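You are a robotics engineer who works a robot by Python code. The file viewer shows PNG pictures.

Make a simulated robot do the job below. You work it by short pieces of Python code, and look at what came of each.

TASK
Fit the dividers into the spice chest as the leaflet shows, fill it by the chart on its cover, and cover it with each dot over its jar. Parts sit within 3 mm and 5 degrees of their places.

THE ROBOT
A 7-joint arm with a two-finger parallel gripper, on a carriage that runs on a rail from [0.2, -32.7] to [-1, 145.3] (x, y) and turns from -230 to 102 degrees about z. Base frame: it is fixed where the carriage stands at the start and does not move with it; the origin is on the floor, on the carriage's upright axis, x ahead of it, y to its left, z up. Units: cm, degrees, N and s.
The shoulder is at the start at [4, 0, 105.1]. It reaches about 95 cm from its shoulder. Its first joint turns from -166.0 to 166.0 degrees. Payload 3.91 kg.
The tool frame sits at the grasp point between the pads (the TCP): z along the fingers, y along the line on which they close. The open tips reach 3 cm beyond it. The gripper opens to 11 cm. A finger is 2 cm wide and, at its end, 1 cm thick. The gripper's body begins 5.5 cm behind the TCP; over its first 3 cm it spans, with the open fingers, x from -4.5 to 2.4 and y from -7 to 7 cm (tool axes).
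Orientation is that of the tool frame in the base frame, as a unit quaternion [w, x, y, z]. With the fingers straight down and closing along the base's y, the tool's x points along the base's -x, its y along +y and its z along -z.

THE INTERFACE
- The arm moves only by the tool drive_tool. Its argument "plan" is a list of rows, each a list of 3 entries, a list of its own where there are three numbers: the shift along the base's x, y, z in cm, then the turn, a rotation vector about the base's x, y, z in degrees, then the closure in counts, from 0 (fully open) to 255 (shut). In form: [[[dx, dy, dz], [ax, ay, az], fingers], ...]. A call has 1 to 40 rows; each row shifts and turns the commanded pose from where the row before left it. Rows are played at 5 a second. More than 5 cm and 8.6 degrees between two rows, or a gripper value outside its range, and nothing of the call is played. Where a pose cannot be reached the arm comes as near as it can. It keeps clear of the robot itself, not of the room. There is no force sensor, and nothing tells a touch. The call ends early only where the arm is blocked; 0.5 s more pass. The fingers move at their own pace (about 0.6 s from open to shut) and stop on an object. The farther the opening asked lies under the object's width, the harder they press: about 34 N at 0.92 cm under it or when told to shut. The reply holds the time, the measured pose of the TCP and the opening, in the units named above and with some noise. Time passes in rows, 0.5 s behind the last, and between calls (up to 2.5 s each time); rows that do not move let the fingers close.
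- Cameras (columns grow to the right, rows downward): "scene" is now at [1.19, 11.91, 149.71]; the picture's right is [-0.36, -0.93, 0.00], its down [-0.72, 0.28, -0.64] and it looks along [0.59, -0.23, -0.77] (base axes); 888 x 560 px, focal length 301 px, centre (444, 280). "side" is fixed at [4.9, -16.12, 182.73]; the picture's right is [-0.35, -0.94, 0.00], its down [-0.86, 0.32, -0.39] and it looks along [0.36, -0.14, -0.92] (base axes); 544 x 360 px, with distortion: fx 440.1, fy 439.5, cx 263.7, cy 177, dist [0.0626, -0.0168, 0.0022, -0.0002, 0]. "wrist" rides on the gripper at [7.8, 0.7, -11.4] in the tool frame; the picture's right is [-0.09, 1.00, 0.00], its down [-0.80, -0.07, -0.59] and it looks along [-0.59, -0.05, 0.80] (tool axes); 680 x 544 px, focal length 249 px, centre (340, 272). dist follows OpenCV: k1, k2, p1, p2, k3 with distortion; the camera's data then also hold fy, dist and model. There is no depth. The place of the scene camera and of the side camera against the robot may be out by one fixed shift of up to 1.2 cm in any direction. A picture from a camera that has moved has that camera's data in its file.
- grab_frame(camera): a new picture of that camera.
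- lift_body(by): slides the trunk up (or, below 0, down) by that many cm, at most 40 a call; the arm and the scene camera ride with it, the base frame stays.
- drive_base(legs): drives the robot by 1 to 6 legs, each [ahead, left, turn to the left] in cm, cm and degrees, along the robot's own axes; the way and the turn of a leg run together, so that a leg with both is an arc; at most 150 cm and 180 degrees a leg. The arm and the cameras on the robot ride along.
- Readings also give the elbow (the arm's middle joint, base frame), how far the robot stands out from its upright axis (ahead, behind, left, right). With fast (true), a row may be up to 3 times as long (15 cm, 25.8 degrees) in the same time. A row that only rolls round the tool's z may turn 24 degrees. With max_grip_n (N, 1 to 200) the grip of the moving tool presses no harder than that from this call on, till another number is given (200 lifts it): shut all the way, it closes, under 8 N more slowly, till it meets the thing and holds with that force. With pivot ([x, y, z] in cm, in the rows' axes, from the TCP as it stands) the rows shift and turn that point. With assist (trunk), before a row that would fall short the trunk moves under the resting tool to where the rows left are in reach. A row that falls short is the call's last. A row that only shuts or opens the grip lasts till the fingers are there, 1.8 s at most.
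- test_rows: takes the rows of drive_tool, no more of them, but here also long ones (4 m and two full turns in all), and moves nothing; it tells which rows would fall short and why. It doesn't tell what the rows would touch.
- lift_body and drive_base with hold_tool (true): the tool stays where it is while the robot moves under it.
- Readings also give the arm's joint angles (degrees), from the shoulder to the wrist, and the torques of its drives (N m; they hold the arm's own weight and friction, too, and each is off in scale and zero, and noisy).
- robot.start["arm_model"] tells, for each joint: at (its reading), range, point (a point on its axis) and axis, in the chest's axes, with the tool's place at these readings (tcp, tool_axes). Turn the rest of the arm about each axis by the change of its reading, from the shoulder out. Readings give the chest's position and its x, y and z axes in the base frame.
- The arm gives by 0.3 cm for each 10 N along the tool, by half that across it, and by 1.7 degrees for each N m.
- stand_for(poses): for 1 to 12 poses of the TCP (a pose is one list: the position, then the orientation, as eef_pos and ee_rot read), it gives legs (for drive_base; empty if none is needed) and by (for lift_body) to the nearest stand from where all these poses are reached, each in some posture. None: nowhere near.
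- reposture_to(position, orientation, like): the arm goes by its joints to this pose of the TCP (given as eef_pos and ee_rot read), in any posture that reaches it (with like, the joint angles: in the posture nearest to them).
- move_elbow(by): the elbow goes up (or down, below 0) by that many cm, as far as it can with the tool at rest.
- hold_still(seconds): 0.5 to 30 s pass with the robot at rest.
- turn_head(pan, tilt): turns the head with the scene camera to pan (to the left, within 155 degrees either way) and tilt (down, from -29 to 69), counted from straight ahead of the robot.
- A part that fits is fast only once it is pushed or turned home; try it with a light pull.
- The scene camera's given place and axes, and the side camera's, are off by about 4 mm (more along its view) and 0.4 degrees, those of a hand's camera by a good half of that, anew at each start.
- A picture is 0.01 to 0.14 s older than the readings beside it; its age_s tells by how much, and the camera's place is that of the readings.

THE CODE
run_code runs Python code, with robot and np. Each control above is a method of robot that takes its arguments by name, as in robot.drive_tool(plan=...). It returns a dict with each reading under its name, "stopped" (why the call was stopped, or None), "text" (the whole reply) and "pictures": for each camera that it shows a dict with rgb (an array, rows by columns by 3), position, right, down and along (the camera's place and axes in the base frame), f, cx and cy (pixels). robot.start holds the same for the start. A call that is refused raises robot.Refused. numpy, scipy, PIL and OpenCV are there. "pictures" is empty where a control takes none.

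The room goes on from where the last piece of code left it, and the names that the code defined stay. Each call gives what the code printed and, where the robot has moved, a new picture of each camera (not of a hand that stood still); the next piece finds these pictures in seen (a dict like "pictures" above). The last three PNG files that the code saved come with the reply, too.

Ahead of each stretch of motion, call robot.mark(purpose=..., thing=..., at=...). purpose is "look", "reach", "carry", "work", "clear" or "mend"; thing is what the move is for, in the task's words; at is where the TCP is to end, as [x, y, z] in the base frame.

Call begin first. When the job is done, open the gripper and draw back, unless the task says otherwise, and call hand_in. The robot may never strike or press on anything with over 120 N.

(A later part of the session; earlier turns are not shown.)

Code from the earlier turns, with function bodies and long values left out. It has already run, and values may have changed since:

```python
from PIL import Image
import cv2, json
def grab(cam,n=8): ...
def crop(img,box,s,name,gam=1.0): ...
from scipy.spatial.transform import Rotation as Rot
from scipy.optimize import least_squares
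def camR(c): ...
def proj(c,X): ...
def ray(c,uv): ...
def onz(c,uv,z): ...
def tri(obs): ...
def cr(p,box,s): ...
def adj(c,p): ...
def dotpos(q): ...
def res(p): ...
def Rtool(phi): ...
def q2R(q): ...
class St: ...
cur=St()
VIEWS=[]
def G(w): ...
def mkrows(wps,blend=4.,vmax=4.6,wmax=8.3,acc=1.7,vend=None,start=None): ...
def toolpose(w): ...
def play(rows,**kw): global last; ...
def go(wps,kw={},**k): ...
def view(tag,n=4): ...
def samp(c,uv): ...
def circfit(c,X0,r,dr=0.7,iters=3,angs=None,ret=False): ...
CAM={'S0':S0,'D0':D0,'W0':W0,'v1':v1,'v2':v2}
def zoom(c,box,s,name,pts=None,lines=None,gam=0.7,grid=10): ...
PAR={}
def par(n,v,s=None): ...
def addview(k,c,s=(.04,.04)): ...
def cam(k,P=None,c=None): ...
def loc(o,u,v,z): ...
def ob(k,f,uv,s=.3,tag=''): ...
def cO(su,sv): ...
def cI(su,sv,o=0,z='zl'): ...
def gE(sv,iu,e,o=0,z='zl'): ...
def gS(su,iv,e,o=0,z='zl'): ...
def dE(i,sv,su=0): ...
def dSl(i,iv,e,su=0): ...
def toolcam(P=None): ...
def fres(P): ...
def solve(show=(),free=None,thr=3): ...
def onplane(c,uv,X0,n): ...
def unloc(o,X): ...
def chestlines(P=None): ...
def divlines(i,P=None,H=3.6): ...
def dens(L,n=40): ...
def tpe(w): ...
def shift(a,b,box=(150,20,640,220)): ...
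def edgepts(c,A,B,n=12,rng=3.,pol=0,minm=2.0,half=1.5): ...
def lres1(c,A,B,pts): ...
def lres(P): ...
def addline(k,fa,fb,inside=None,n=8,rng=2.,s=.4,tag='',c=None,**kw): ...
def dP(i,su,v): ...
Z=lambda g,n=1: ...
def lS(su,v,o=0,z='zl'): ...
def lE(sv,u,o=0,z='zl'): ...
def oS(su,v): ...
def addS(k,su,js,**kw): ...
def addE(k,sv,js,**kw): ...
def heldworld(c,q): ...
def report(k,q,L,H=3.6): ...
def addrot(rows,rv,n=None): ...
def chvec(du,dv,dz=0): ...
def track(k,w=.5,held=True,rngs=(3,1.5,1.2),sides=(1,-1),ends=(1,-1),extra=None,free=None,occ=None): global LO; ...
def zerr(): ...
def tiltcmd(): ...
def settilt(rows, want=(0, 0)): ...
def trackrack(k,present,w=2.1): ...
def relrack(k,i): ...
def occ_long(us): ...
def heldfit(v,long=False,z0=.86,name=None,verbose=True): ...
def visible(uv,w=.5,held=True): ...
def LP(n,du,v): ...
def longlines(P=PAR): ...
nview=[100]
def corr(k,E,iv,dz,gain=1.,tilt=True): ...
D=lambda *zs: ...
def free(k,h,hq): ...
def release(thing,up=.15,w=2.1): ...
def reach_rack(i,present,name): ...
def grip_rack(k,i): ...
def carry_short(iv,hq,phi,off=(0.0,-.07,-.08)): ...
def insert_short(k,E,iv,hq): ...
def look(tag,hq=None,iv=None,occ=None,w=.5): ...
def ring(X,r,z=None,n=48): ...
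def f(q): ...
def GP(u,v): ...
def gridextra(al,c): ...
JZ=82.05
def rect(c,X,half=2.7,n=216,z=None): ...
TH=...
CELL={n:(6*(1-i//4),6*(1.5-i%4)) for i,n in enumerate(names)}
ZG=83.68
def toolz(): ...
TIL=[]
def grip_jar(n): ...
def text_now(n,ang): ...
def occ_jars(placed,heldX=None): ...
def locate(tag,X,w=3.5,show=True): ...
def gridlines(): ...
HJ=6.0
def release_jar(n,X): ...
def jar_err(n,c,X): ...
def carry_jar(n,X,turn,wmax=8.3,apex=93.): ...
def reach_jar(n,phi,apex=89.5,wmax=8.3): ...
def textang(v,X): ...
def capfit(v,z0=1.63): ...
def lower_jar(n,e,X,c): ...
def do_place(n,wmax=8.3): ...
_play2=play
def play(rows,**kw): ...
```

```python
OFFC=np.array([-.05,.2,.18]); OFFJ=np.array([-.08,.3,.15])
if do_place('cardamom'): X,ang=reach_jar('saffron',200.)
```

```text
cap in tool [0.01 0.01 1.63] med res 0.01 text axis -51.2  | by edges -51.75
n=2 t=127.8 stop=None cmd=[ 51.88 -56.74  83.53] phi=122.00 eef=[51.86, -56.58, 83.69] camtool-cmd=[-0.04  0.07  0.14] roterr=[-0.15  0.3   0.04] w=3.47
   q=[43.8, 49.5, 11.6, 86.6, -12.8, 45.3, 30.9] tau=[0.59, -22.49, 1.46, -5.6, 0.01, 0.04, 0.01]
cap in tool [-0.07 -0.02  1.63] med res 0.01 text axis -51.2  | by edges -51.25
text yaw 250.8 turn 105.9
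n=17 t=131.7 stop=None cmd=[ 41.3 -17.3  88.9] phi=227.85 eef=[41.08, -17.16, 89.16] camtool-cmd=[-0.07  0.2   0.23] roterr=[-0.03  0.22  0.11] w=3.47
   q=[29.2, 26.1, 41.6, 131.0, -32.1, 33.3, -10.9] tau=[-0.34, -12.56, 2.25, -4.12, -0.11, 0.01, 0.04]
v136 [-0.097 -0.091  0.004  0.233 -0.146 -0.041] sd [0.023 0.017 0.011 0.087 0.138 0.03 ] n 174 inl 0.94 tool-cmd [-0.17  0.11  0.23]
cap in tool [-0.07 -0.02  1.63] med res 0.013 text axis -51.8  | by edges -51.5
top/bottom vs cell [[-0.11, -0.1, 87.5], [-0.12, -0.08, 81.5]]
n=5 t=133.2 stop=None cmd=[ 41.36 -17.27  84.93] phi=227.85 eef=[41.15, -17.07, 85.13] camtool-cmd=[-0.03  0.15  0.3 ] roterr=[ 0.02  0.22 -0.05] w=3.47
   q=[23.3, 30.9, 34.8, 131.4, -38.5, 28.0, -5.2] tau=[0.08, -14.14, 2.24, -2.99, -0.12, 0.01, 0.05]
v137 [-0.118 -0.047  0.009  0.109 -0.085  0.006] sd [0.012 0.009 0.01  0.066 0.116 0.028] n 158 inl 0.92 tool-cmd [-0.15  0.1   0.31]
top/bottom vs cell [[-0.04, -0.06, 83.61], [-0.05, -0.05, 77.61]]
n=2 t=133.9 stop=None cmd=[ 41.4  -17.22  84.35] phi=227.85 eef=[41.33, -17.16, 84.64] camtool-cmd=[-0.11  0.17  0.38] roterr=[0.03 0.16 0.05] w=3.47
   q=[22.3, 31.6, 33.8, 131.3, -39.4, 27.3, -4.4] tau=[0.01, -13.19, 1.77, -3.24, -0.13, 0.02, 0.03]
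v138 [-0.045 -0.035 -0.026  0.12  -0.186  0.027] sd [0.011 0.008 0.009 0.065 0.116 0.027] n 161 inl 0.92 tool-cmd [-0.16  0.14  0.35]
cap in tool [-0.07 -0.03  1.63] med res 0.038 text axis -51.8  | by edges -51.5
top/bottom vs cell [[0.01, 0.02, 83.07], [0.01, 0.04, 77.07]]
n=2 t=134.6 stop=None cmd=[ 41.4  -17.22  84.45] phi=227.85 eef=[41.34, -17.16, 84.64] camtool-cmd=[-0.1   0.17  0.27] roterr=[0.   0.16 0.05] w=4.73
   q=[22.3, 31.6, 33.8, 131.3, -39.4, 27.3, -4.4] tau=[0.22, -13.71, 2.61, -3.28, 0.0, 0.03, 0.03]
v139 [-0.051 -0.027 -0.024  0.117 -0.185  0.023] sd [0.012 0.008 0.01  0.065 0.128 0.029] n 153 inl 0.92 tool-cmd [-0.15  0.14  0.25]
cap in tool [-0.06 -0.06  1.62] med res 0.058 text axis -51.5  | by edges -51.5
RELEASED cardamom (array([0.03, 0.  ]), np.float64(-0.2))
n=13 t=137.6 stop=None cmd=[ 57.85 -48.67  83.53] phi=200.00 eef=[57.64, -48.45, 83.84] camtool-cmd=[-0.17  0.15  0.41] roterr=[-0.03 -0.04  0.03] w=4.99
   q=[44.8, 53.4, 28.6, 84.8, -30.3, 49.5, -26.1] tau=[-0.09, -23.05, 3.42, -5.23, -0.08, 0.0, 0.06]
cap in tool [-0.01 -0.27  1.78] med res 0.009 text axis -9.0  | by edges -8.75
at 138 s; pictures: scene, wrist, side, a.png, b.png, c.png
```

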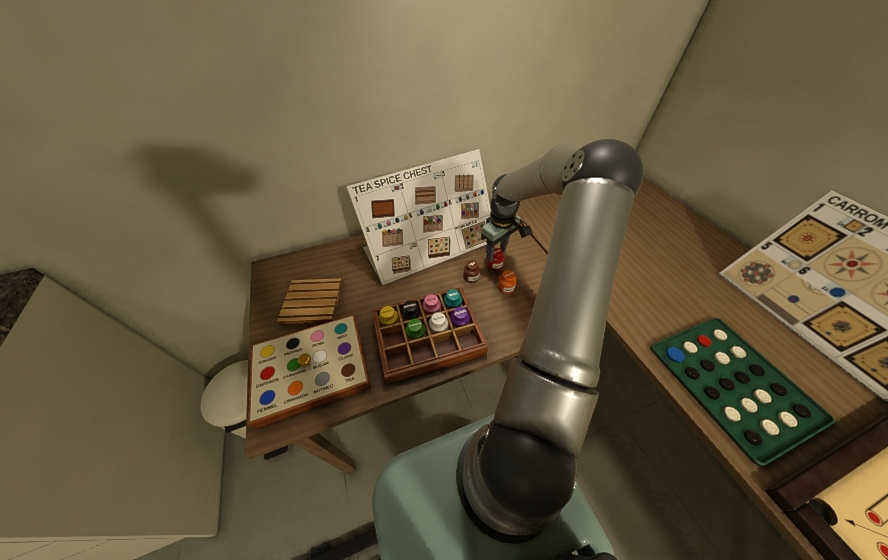

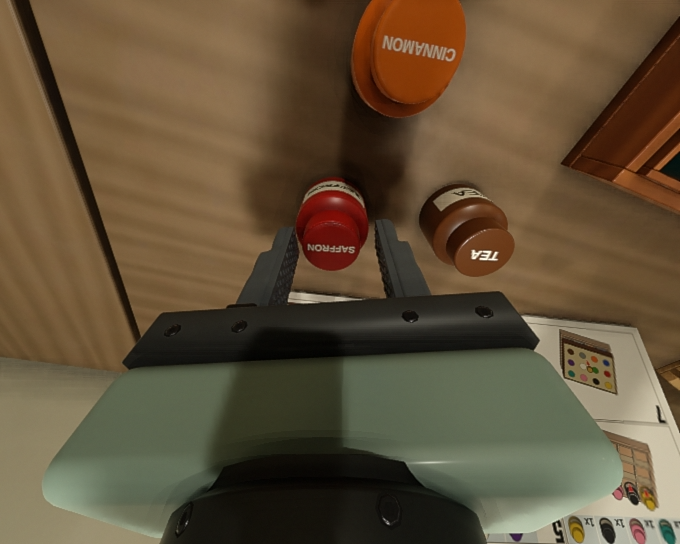

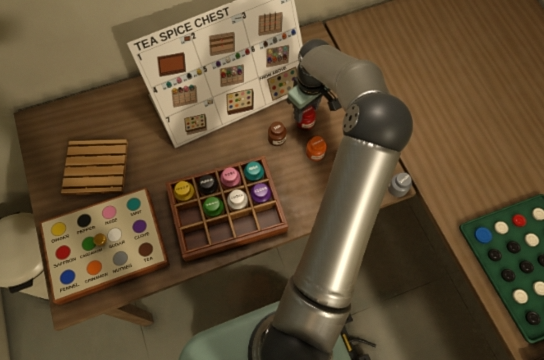

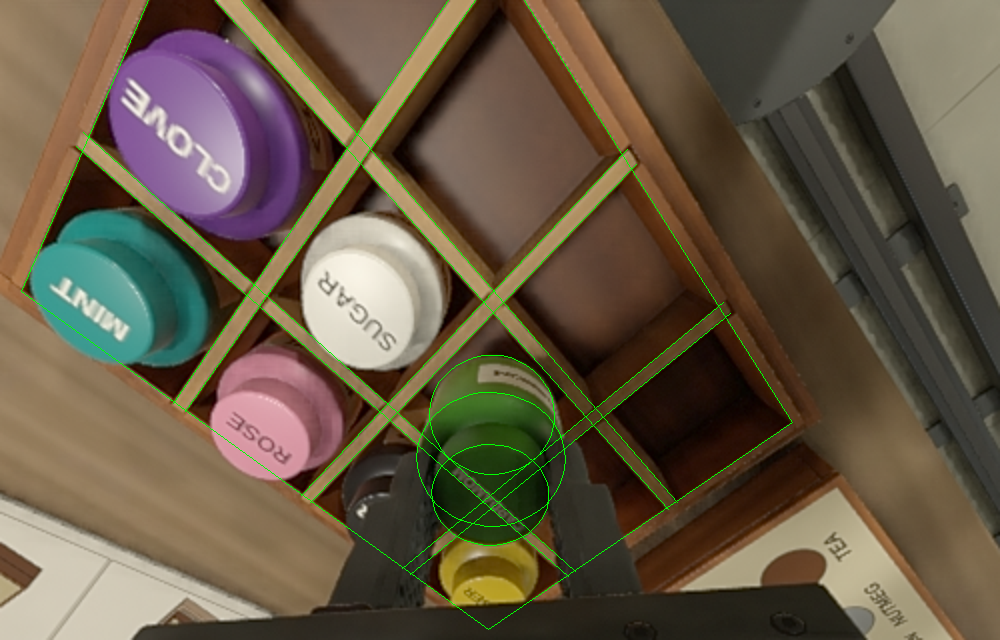

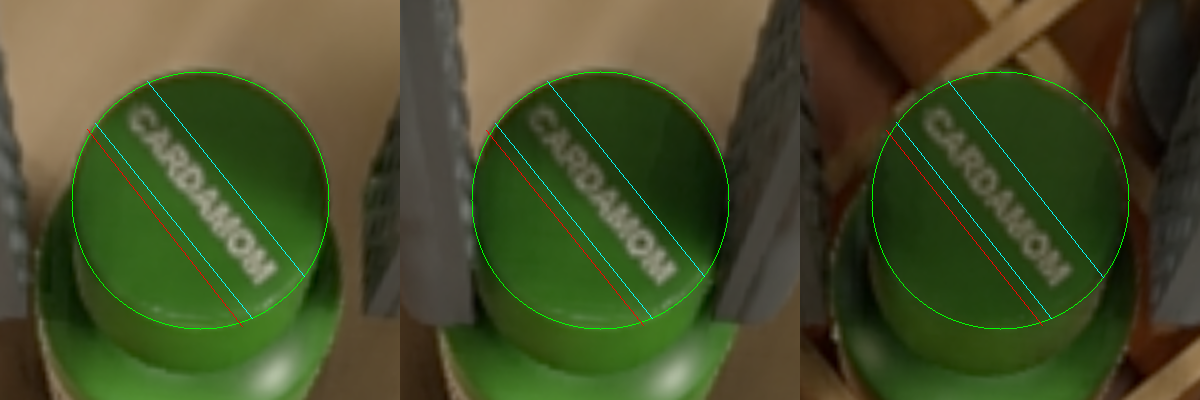

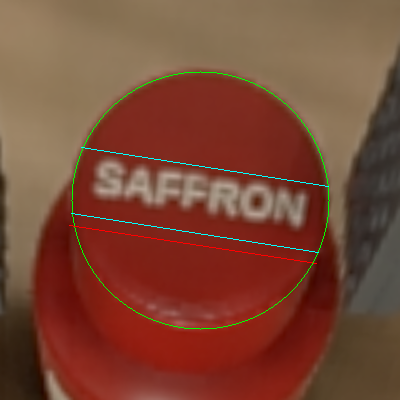

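```python
OFFC=np.array([-.13,.16,.22]); OFFJ=np.array([-.12,.4,.2])
if do_place('saffron'): X,ang=reach_jar('tea',185.)
```

```text
cap in tool [-0.01 -0.27  1.78] med res 0.009 text axis -9.0  | by edges -8.75
n=2 t=138.4 stop=None cmd=[ 57.95 -48.92  83.38] phi=200.00 eef=[57.82, -48.65, 83.73] camtool-cmd=[-0.11  0.25  0.34] roterr=[ 0.02 -0.01 -0.08] w=3.42
   q=[44.8, 53.8, 28.5, 84.1, -30.2, 49.8, -26.4] tau=[-0.01, -20.41, 3.2, -5.06, -0.15, -0.15, 0.03]
cap in tool [ 0.05 -0.01  1.62] med res 0.012 text axis -9.0  | by edges -8.75
text yaw 11.1 turn -14.5
n=14 t=141.6 stop=None cmd=[ 41.85 -11.22  88.85] phi=185.48 eef=[41.61, -11.16, 88.89] camtool-cmd=[-0.08 -0.01  0.18] roterr=[ 0.04 -0.04 -0.15] w=3.36
   q=[11.8, 25.4, 31.6, 128.0, -24.8, 32.4, 33.2] tau=[0.31, -13.82, 2.47, -3.75, 0.08, 0.08, -0.03]
v140 [-0.068  0.083 -0.074 -0.094  0.034  0.078] sd [0.014 0.014 0.024 0.075 0.081 0.026] n 166 inl 0.96 tool-cmd [-0.15  0.07  0.11]
cap in tool [0.41 0.01 1.62] med res 0.022 text axis -10.0  | by edges -9.0
top/bottom vs cell [[-0.36, -0.13, 87.34], [-0.36, -0.14, 81.34]]
CHECK hover
at 142 s; pictures: scene, wrist, side, a.png
```

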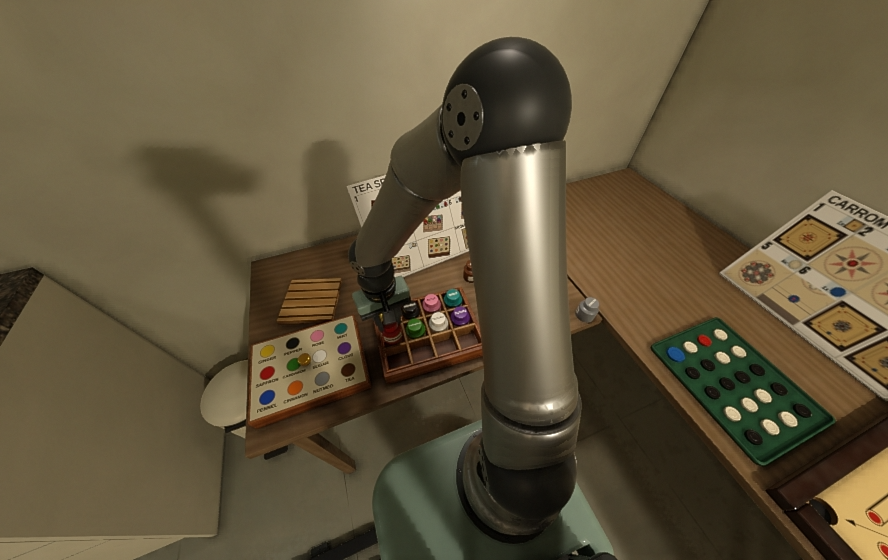

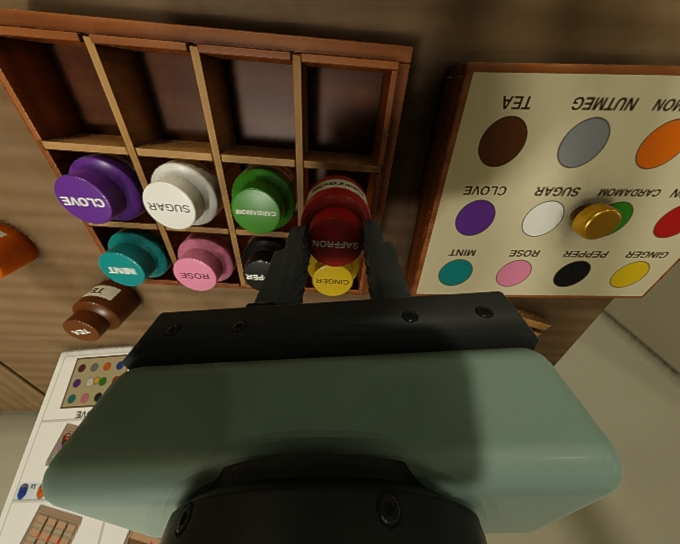

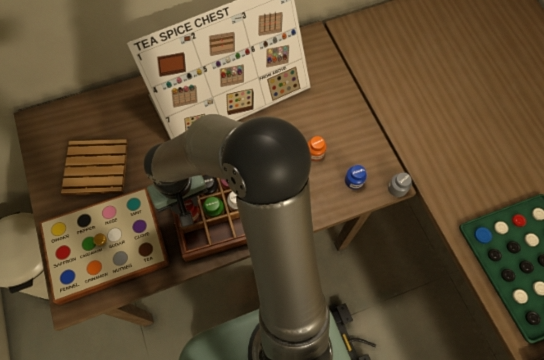

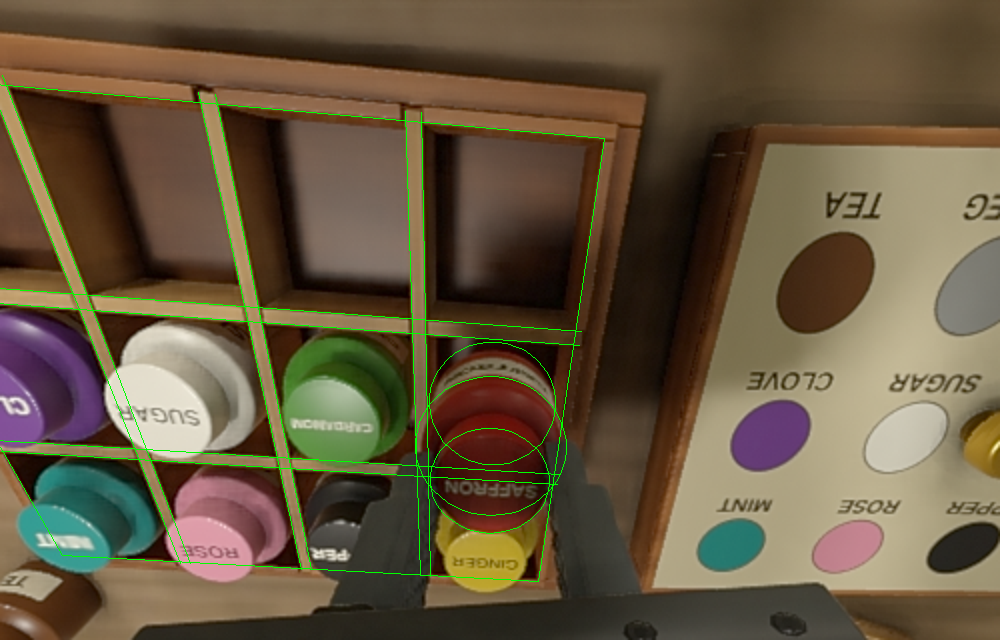

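```python
vg=[v for v in VIEWS if v['tag']=='gripped saffron'][-1]; vh=VIEWS[-1]
def tile(v,box=(280,165,390,285),s=6,g=.5):
    a=(255*(np.clip(v['f32'],0,255)/255)**g).astype(np.uint8); im=Image.fromarray(a).crop(box); return np.array(im.resize((im.width*s,im.height*s),Image.BICUBIC))
Image.fromarray(np.hstack([tile(vg),tile(vh)])).save('a.png')
X2,a2,t=capfit(vh,1.62); Image.fromarray(np.hstack([TIL[-1],t])).save('b.png')
```

```text
cap in tool [0.41 0.   1.62] med res 0.02 text axis -9.2  | by edges -9.0
at 142 s; pictures: a.png, b.png
```

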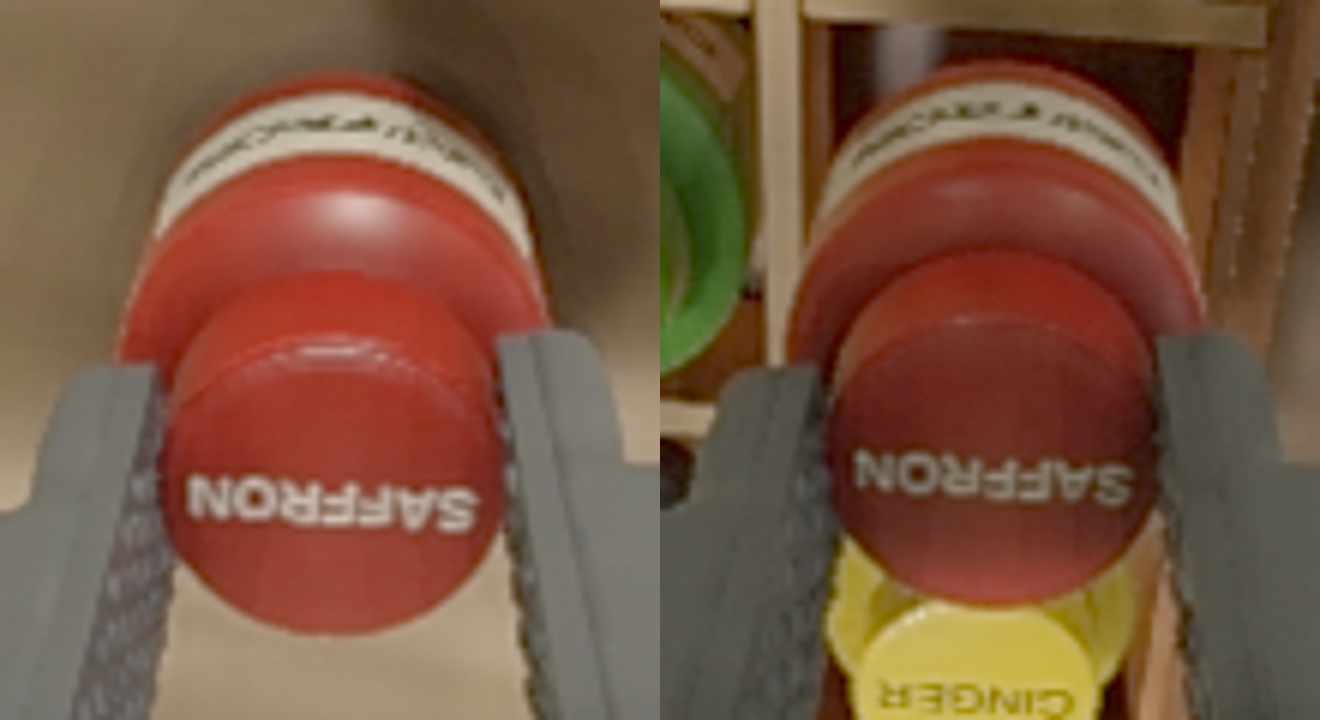

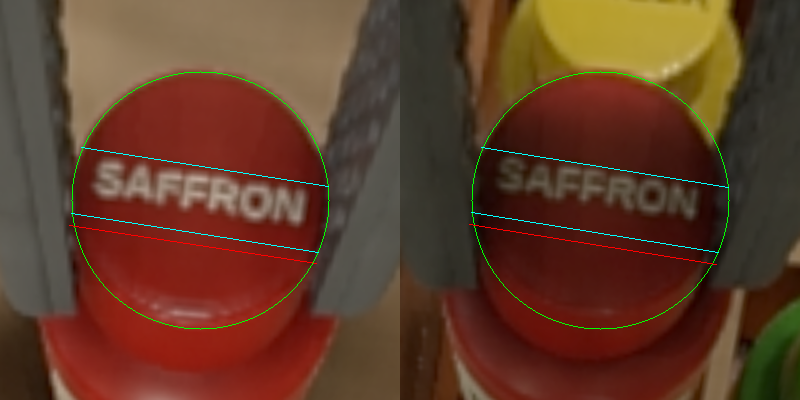

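```python
n='saffron'; k=f'v{nview[0]}'; c=cam(k)
X2,a2,t=capfit(vh,2.17); e=jar_err(n,c,X2)
if np.abs(e[:,:2]).max()<.25:
    e,k,X2=lower_jar(n,e,X2,c)
    if abs(e[0,2]-83.08)<.2 and np.abs(e[:,:2]).max()<.2:
        release_jar(n,X2); Image.fromarray(TIL[-1]).save('b.png')
```

```text
cap in tool [ 0.01 -0.02  2.17] med res 0.017 text axis -9.5  | by edges -9.0
top/bottom vs cell [[0.04, -0.1, 86.79], [0.04, -0.11, 80.79]]
n=5 t=142.8 stop=None cmd=[ 41.81 -11.16  85.59] phi=185.48 eef=[41.77, -11.03, 85.79] camtool-cmd=[-0.08  0.16  0.31] roterr=[ 0.12 -0.02 -0.04] w=3.36
   q=[9.0, 29.8, 28.8, 128.4, -30.3, 28.3, 38.2] tau=[-0.07, -15.48, 1.81, -3.5, -0.07, 0.01, 0.07]
v141 [-0.023  0.012 -0.081 -0.218  0.092 -0.055] sd [0.01  0.011 0.023 0.082 0.088 0.032] n 138 inl 0.93 tool-cmd [-0.11  0.17  0.23]
top/bottom vs cell [[0.02, 0.06, 83.65], [0.02, 0.05, 77.65]]
n=2 t=143.5 stop=None cmd=[ 41.79 -11.21  84.97] phi=185.48 eef=[41.52, -11.05, 85.21] camtool-cmd=[-0.13  0.18  0.34] roterr=[ 0.08 -0.05  0.01] w=3.36
   q=[8.3, 30.5, 27.9, 128.5, -30.9, 27.4, 38.7] tau=[0.44, -12.83, 1.25, -3.85, -0.12, 0.0, 0.01]
v142 [-0.052 -0.033 -0.031 -0.148  0.097 -0.064] sd [0.01  0.01  0.022 0.075 0.091 0.036] n 134 inl 0.96 tool-cmd [-0.18  0.15  0.31]
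cap in tool [-0.05 -0.02  2.17] med res 0.041 text axis -9.5  | by edges -9.0
top/bottom vs cell [[-0.01, -0.0, 83.11], [-0.01, -0.01, 77.11]]
n=2 t=144.1 stop=None cmd=[ 41.79 -11.21  85.07] phi=185.48 eef=[41.61, -11.04, 85.04] camtool-cmd=[-0.09  0.15  0.23] roterr=[ 0.06  0.06 -0.06] w=4.71
   q=[8.4, 30.6, 28.0, 128.4, -30.9, 27.6, 38.6] tau=[-0.1, -14.69, 1.9, -3.19, -0.09, 0.01, 0.03]
v143 [-0.016 -0.035 -0.044 -0.129  0.067 -0.009] sd [0.01  0.009 0.02  0.071 0.086 0.034] n 137 inl 0.95 tool-cmd [-0.1   0.12  0.19]
cap in tool [-0.01  0.01  2.18] med res 0.032 text axis -8.8  | by edges -8.5
RELEASED saffron (array([ 0.02, -0.  ]), np.float64(0.2))
at 144 s; pictures: scene, wrist, side, b.png
```

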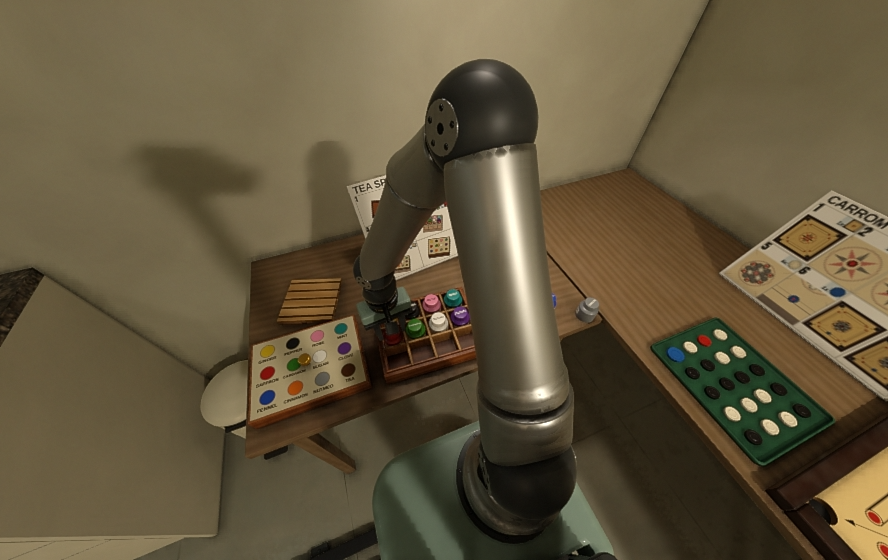

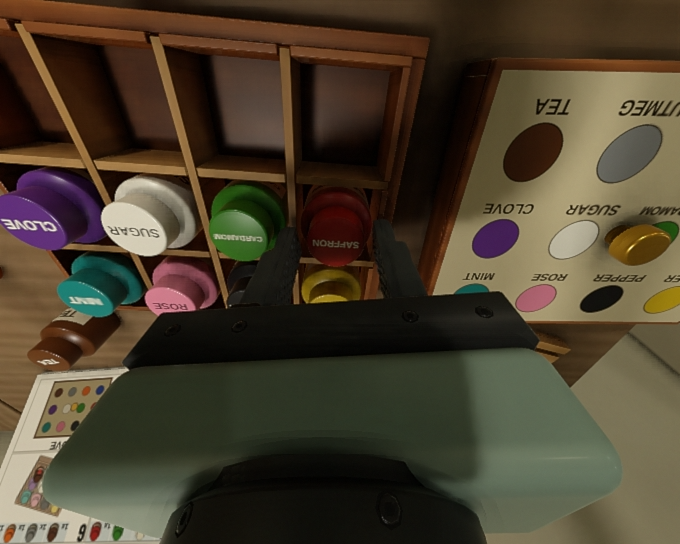

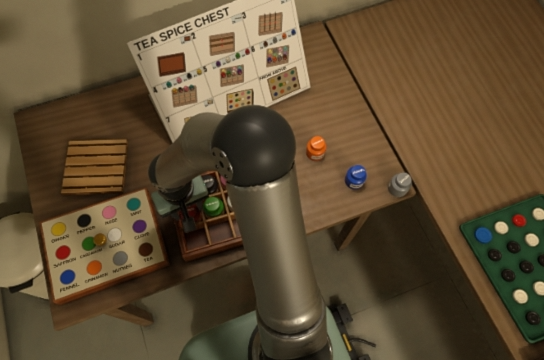

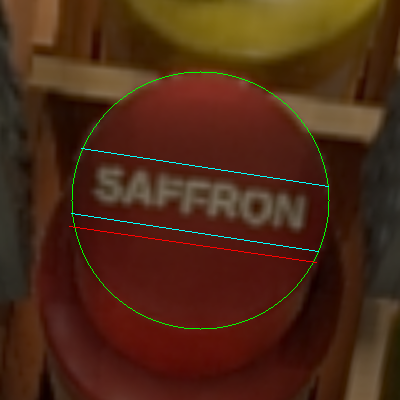

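```python
def grip_jar(n):
    z=toolz(); X,ang,t=capfit(VIEWS[-1],z-JZ); TIL.append(t)
    d=Rtool(cur.phi)@np.array([X[0],X[1],0]); d[2]=np.clip(ZG-z,-.3,.3)
    play([[list(map(float,d)),[0,0,0],int(G(4.4))]]+Z(255))
    z0=toolz()*.5+.5*(z+d[2])-JZ
    v=view('gripped '+n,4); X,ang,t=capfit(v,z0); TIL.append(t)
    return X,ang
def carry_jar(n,X,turn,wmax=8.3,apex=93.):
    ch=PAR['chest']; phi=cur.phi+turn; g=cur.g
    T=loc(ch,*CELL[n],0)-Rtool(phi)@np.array([X[0],X[1],0]); T[2]=81.55+HJ+X[2]; T=T-OFFC
    robot.mark(purpose='carry',thing=n+' jar',at=[T[0],T[1],84.6])
    up=cur.p.copy(); up[2]=apex
    rows=mkrows([(cur.p+[0,0,1.2],cur.phi,g,1.0),(up,cur.phi+turn*.12,g),(np.r_[T[:2],apex],phi,g),(T,phi,g,2.2)],blend=[.3,3.5,2.8],wmax=wmax,acc=1.4)
    play(settilt(rows,(.1,.3)))
X,ang=reach_jar('tea',185.)
if np.abs(X[:2]).max()<.5: do_place('tea')
```

```text
n=12 t=146.9 stop=None cmd=[ 55.92 -39.59  83.48] phi=185.00 eef=[55.89, -39.36, 83.74] camtool-cmd=[0.01 0.17 0.37] roterr=[ 0.04  0.03 -0.1 ] w=4.98
   q=[38.2, 47.2, 27.0, 97.3, -29.4, 42.8, -1.4] tau=[0.13, -20.73, 2.85, -4.74, -0.08, 0.01, 0.04]
cap in tool [ 0.11 -0.05  1.69] med res 0.011 text axis 6.2  | by edges 5.5
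cap in tool [ 0.11 -0.05  1.69] med res 0.011 text axis 6.2  | by edges 5.5
n=2 t=147.9 stop=None cmd=[ 55.81 -39.65  83.42] phi=185.00 eef=[55.66, -39.51, 83.77] camtool-cmd=[-0.21  0.25  0.43] roterr=[ 0.07 -0.1  -0.19] w=3.43
   q=[38.3, 47.1, 27.0, 97.5, -29.3, 42.5, -1.5] tau=[0.29, -19.58, 2.8, -4.23, -0.04, 0.07, 0.01]
cap in tool [ 0.06 -0.01  1.66] med res 0.012 text axis 6.2  | by edges 5.5
text yaw 10.9 turn -14.3
n=11 t=150.7 stop=None cmd=[ 34.8  -28.85  88.99] phi=170.73 eef=[34.53, -28.61, 89.02] camtool-cmd=[-0.09  0.28  0.16] roterr=[-0.16 -0.01 -0.1 ] w=3.38
   q=[40.3, 16.4, 30.1, 141.7, -19.7, 25.4, 16.2] tau=[-0.05, -10.93, 0.7, -4.01, 0.04, 0.09, 0.04]
v144 [-0.034  0.075 -0.134  0.232  0.239  0.092] sd [0.022 0.019 0.036 0.107 0.126 0.045] n 117 inl 0.97 tool-cmd [-0.13  0.36  0.02]
cap in tool [ 0.2  -0.14  1.66] med res 0.117 text axis 7.5  | by edges 8.5
top/bottom vs cell [[-0.17, 0.08, 87.36], [-0.2, 0.09, 81.36]]
CHECK hover
at 151 s; pictures: scene, wrist, side, c.png, a.png
```

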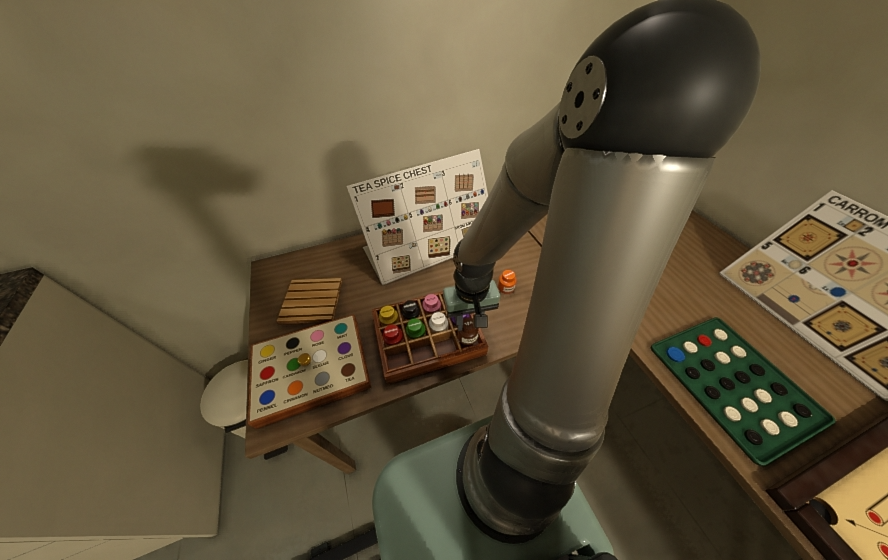

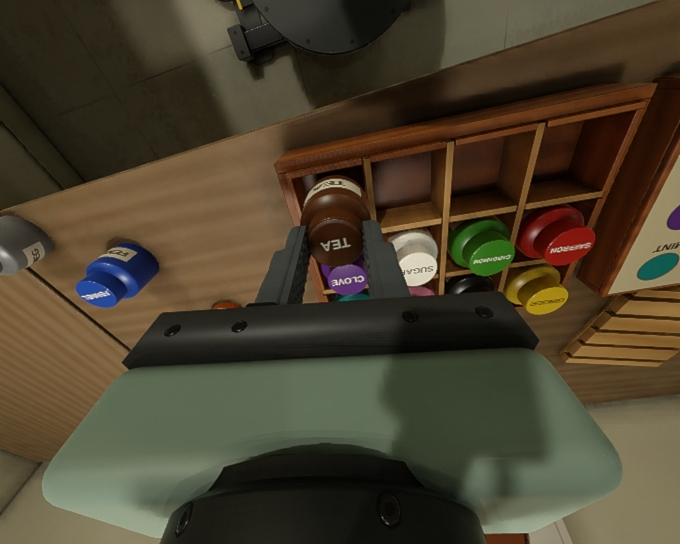

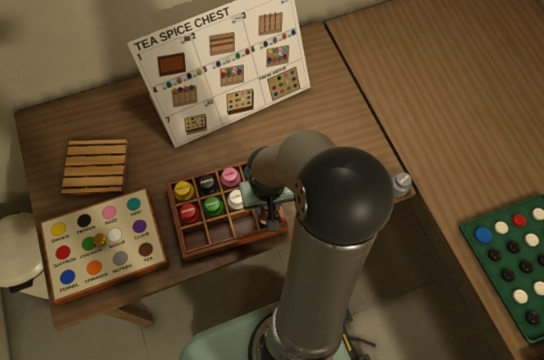

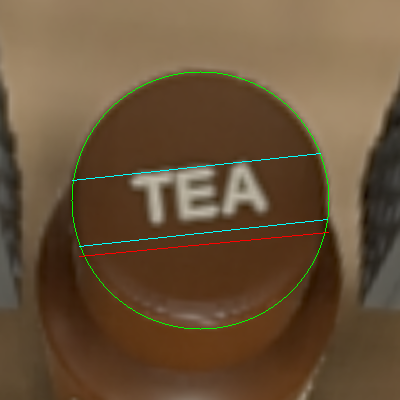

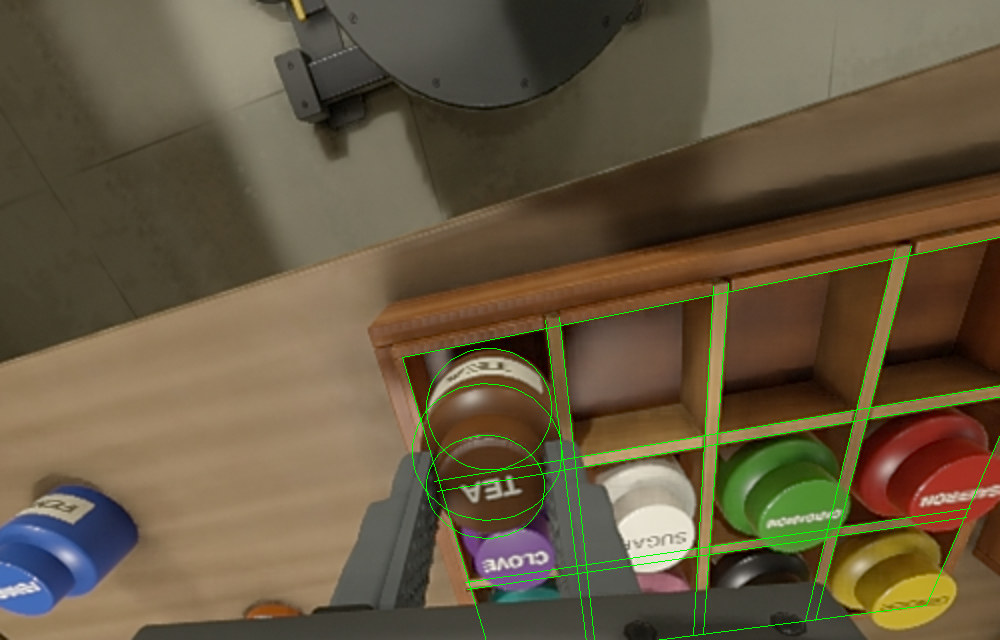

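```python
vg=[v for v in VIEWS if v['tag']=='gripped tea'][-1]; vh=VIEWS[-1]
Image.fromarray(np.hstack([tile(vg),tile(vh)])).save('a.png')
def slipfit(vg,vh,X):
    """match the jar (text on the cap, label on the body) between two pictures: shift and pitch in the tool frame"""
    cg=dict(vg);cg.update(toolcam());ch_=dict(vh);ch_.update(toolcam())
    g=np.linspace(-1.5,1.5,41);U,V=np.meshgrid(g,g);m=np.hypot(U,V)<1.5; A=np.c_[U[m],V[m],0*U[m]]
    a,z=np.meshgrid(np.radians(np.linspace(-45,45,40)),np.linspace(2.4,5.8,25)); B=np.c_[2.48*np.cos(a.ravel()),2.48*np.sin(a.ravel()),z.ravel()]
    def hp(c):
        l=c['f32'].mean(2); d=dict(c); h=cv2.GaussianBlur(l,(0,0),.7)-cv2.GaussianBlur(l,(0,0),3); d['f32']=np.dstack([h]*3); return d
    cg,ch_=hp(cg),hp(ch_); nz=lambda s:(s-s.mean())/s.std()
    ref=[nz(samp(cg,proj(cg,X+Q))[:,0]) for Q in(A,B)]
    def f(q):
        R=Rot.from_rotvec(np.radians([0,q[3],q[4]])); return np.concatenate([nz(samp(ch_,proj(ch_,X+q[:3]+R.apply(Q)))[:,0])-r for Q,r in zip((A,B),ref)]+[[q[3]*.3]])
    best=min((least_squares(f,[0,0,z,0,0],diff_step=None,x_scale=[.1,.1,.1,1,1],loss='soft_l1') for z in(0,.3,.6)),key=lambda s:s.cost)
    print('slip',best.x.round(2),'rms',np.sqrt(np.mean(best.fun**2)).round(2)); return best.x
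Xg=np.array([.06,-.01,1.66]); sl=slipfit(vg,vh,Xg)
vs=[v for v in VIEWS if v['tag']=='gripped saffron'][-1]; i=[j for j,v in enumerate(VIEWS) if v is vs][0]; slipfit(vs,VIEWS[i+1],np.array([.05,-.01,1.62]))
vs=[v for v in VIEWS if v['tag']=='gripped cardamom'][-1]; i=[j for j,v in enumerate(VIEWS) if v is vs][0]; slipfit(vs,VIEWS[i+1],np.array([-.07,-.01,1.63]))
```

```text
slip [-0.03 -0.01  0.49  0.12 -0.54] rms 0.25
slip [-0.01 -0.    0.53  0.06  0.05] rms 0.4
slip [ 0.    0.   -0.   -0.01  0.04] rms 0.45
at 151 s; pictures: a.png
```

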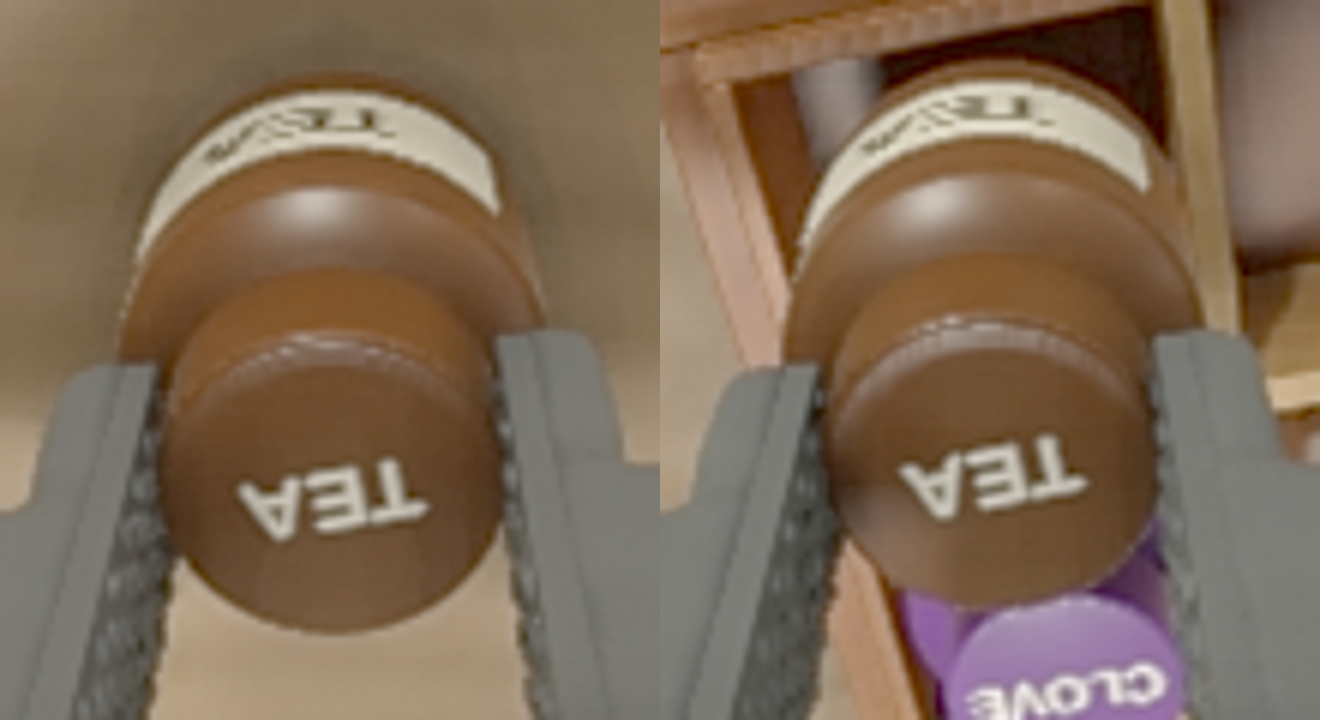

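```python
n='tea'; k=f'v{nview[0]}'; c=cam(k); X2=Xg+sl[:3]; e=jar_err(n,c,X2)
def lower_jar(n,e,X,c):
    g=cur.g; m=e.mean(0); dev=(c['tp']-cur.p-OFFC)[:2]
    d=chvec(-m[0],-m[1],-min(.25,max(0,e[1,2]-80.95))); d[:2]+=.4*dev; dz=e[0,2]-83.08+d[2]-.45
    play([[list(map(float,d)),[0,0,0],g]]+[[[0,0,-float(dz*f)],[0,0,0],g] for f in(.2,.32,.3,.18)])
    k,c,q=locate('low '+n,X); e=jar_err(n,c,X); m=e.mean(0)
    if q<.85 or e[0,2]>83.9: return e,k,X
    d=chvec(-m[0]*.9,-m[1]*.9,-.2); dz=e[0,2]-83.08-.2+.05
    play([[list(map(float,d)),[0,0,0],g],[[0,0,-float(dz)],[0,0,0],g]])
    k,c,q=locate('down '+n,X); e=jar_err(n,c,X)
    return e,k,X
def do_place(n,wmax=8.3):
    X,ang=grip_jar(n); vg=VIEWS[-1]; th=text_now(n,ang); turn=(PAR['chest'][2]-th+180)%360-180; print('text yaw',round(th,1),'turn',round(turn,1))
    if not(3.25<last['width']<3.6 and abs(X[0])<.4 and abs(th-TH[n])<8): print('CHECK grip'); return False
    carry_jar(n,X+[0,0,.25],turn,wmax)
    k,c,q=locate('above cell',X); sl=slipfit(vg,CAM[k],X); X2=X+sl[:3]; e=jar_err(n,c,X2); top=c['tp']+c['tR']@X2
    zoom(c,(90,0,590,320),2.,'a.png',lines=gridlines()+[ring(top,1.75),ring(top,2.47,top[2]-2.12),ring(top,2.47,top[2]-HJ)])
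    if q<.85 or abs(sl[3])>1.5 or np.abs(sl[:2]).max()>.15 or np.abs(e[:,:2]).max()>.5: print('CHECK hover'); return False
    e,k,X2=lower_jar(n,e,X2,c)
    if abs(e[0,2]-83.08)>.2 or np.abs(e[:,:2]).max()>.2: print('CHECK down'); return False
    release_jar(n,X2); Image.fromarray(np.hstack(TIL[-3:])).save('b.png'); return True
OFFC=np.array([-.13,.28,.2])
if np.abs(e[:,:2]).max()<.3:
    e,k,X2=lower_jar(n,e,X2,c)
    if abs(e[0,2]-83.08)<.2 and np.abs(e[:,:2]).max()<.2:
        release_jar(n,X2); Image.fromarray(TIL[-1]).save('b.png')
```

```text
top/bottom vs cell [[0.01, 0.19, 86.86], [-0.02, 0.19, 80.86]]
n=5 t=151.9 stop=None cmd=[ 34.79 -29.01  85.65] phi=170.73 eef=[34.79, -28.79, 85.69] camtool-cmd=[0.05 0.03 0.2 ] roterr=[-0.19  0.09 -0.14] w=3.38
   q=[34.5, 21.9, 23.6, 141.9, -26.6, 19.9, 22.2] tau=[0.25, -12.45, 0.83, -2.98, -0.08, 0.1, 0.08]
v145 [-0.075  0.281 -0.089  0.232  0.123  0.116] sd [0.016 0.013 0.033 0.098 0.13  0.042] n 101 inl 0.95 tool-cmd [-0.02  0.31  0.11]
top/bottom vs cell [[0.12, -0.01, 83.62], [0.1, -0.01, 77.62]]
n=2 t=152.6 stop=None cmd=[ 34.7  -28.99  85.07] phi=170.73 eef=[34.65, -28.94, 85.27] camtool-cmd=[-0.06  0.06  0.22] roterr=[-0.13  0.16 -0.27] w=3.38
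   q=[33.5, 22.6, 22.4, 142.1, -27.6, 18.9, 23.0] tau=[0.05, -12.3, 0.73, -3.07, -0.12, 0.03, 0.11]
v146 [ 0.033  0.182 -0.026  0.107  0.139  0.279] sd [0.016 0.014 0.036 0.095 0.135 0.045] n 98 inl 0.97 tool-cmd [-0.03  0.24  0.19]
top/bottom vs cell [[0.02, -0.08, 83.11], [-0.01, -0.08, 77.11]]
n=2 t=153.3 stop=None cmd=[ 34.7  -28.99  85.17] phi=170.73 eef=[34.6, -28.79, 85.36] camtool-cmd=[-0.02  0.24  0.36] roterr=[-0.11 -0.   -0.12] w=4.69
   q=[33.5, 22.4, 22.6, 142.1, -27.4, 19.1, 23.0] tau=[0.25, -11.44, 0.74, -2.64, 0.01, 0.1, -0.02]
v147 [ 0.052  0.09  -0.158  0.106  0.175  0.133] sd [0.016 0.013 0.031 0.091 0.147 0.043] n 96 inl 0.97 tool-cmd [0.03 0.33 0.2 ]
cap in tool [ 0.03 -0.17  2.29] med res 0.048 text axis 7.5  | by edges 7.5
RELEASED tea (array([ 0.06, -0.13]), np.float64(1.6))
at 153 s; pictures: scene, wrist, side, b.png
```

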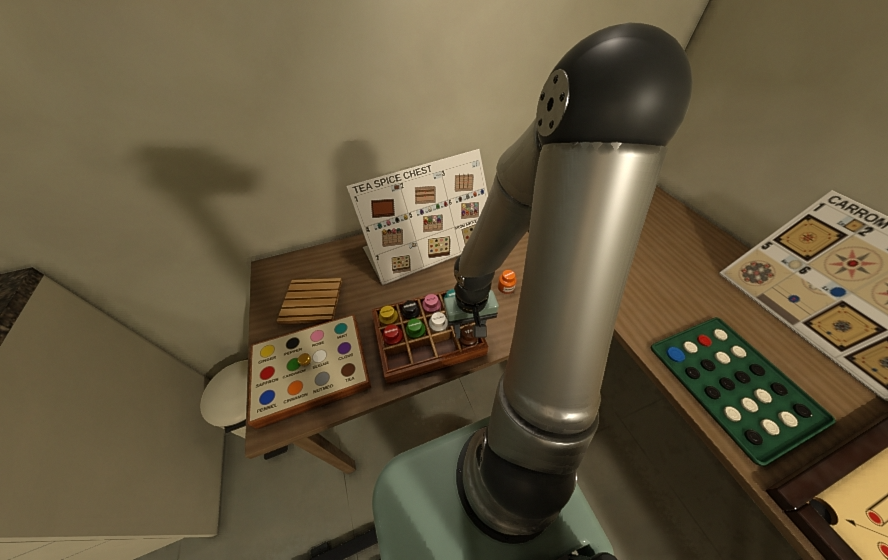

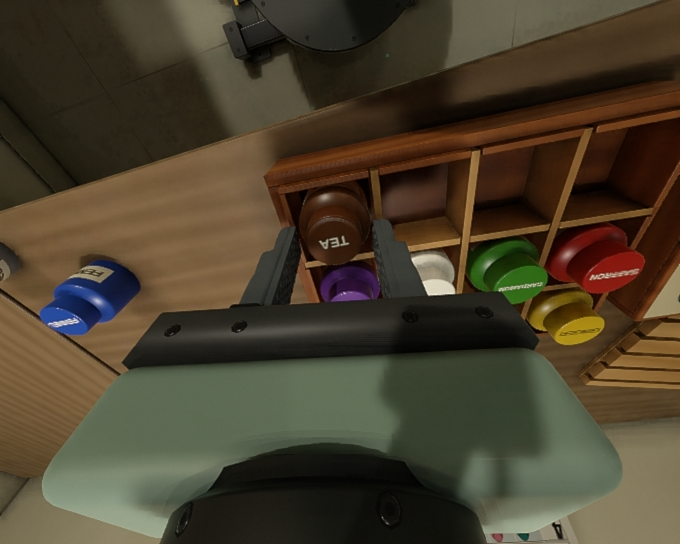

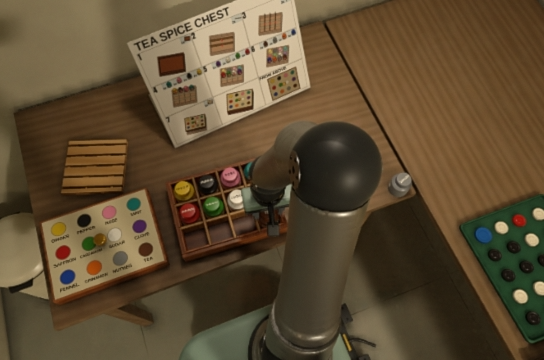

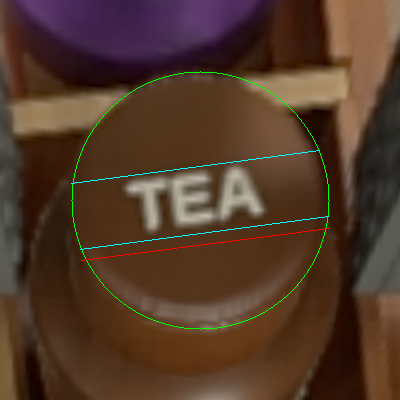

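```python
OFFJ=np.array([-.08,.45,.2])
X,ang=reach_jar('nutmeg',95.)
```

```text
n=14 t=156.6 stop=None cmd=[ 31.44 -63.53  83.48] phi=95.00 eef=[31.37, -63.33, 83.49] camtool-cmd=[-0.06  0.24  0.07] roterr=[0.23 0.51 0.03] w=5.0
   q=[62.2, 39.6, 7.0, 107.6, -8.5, 33.7, 35.3] tau=[-0.49, -19.18, 0.3, -4.37, -0.09, 0.03, 0.06]
cap in tool [-0.06 -0.18  1.5 ] med res 0.014 text axis 0.0  | by edges -75.75
at 157 s; pictures: scene, wrist, side, c.png
```

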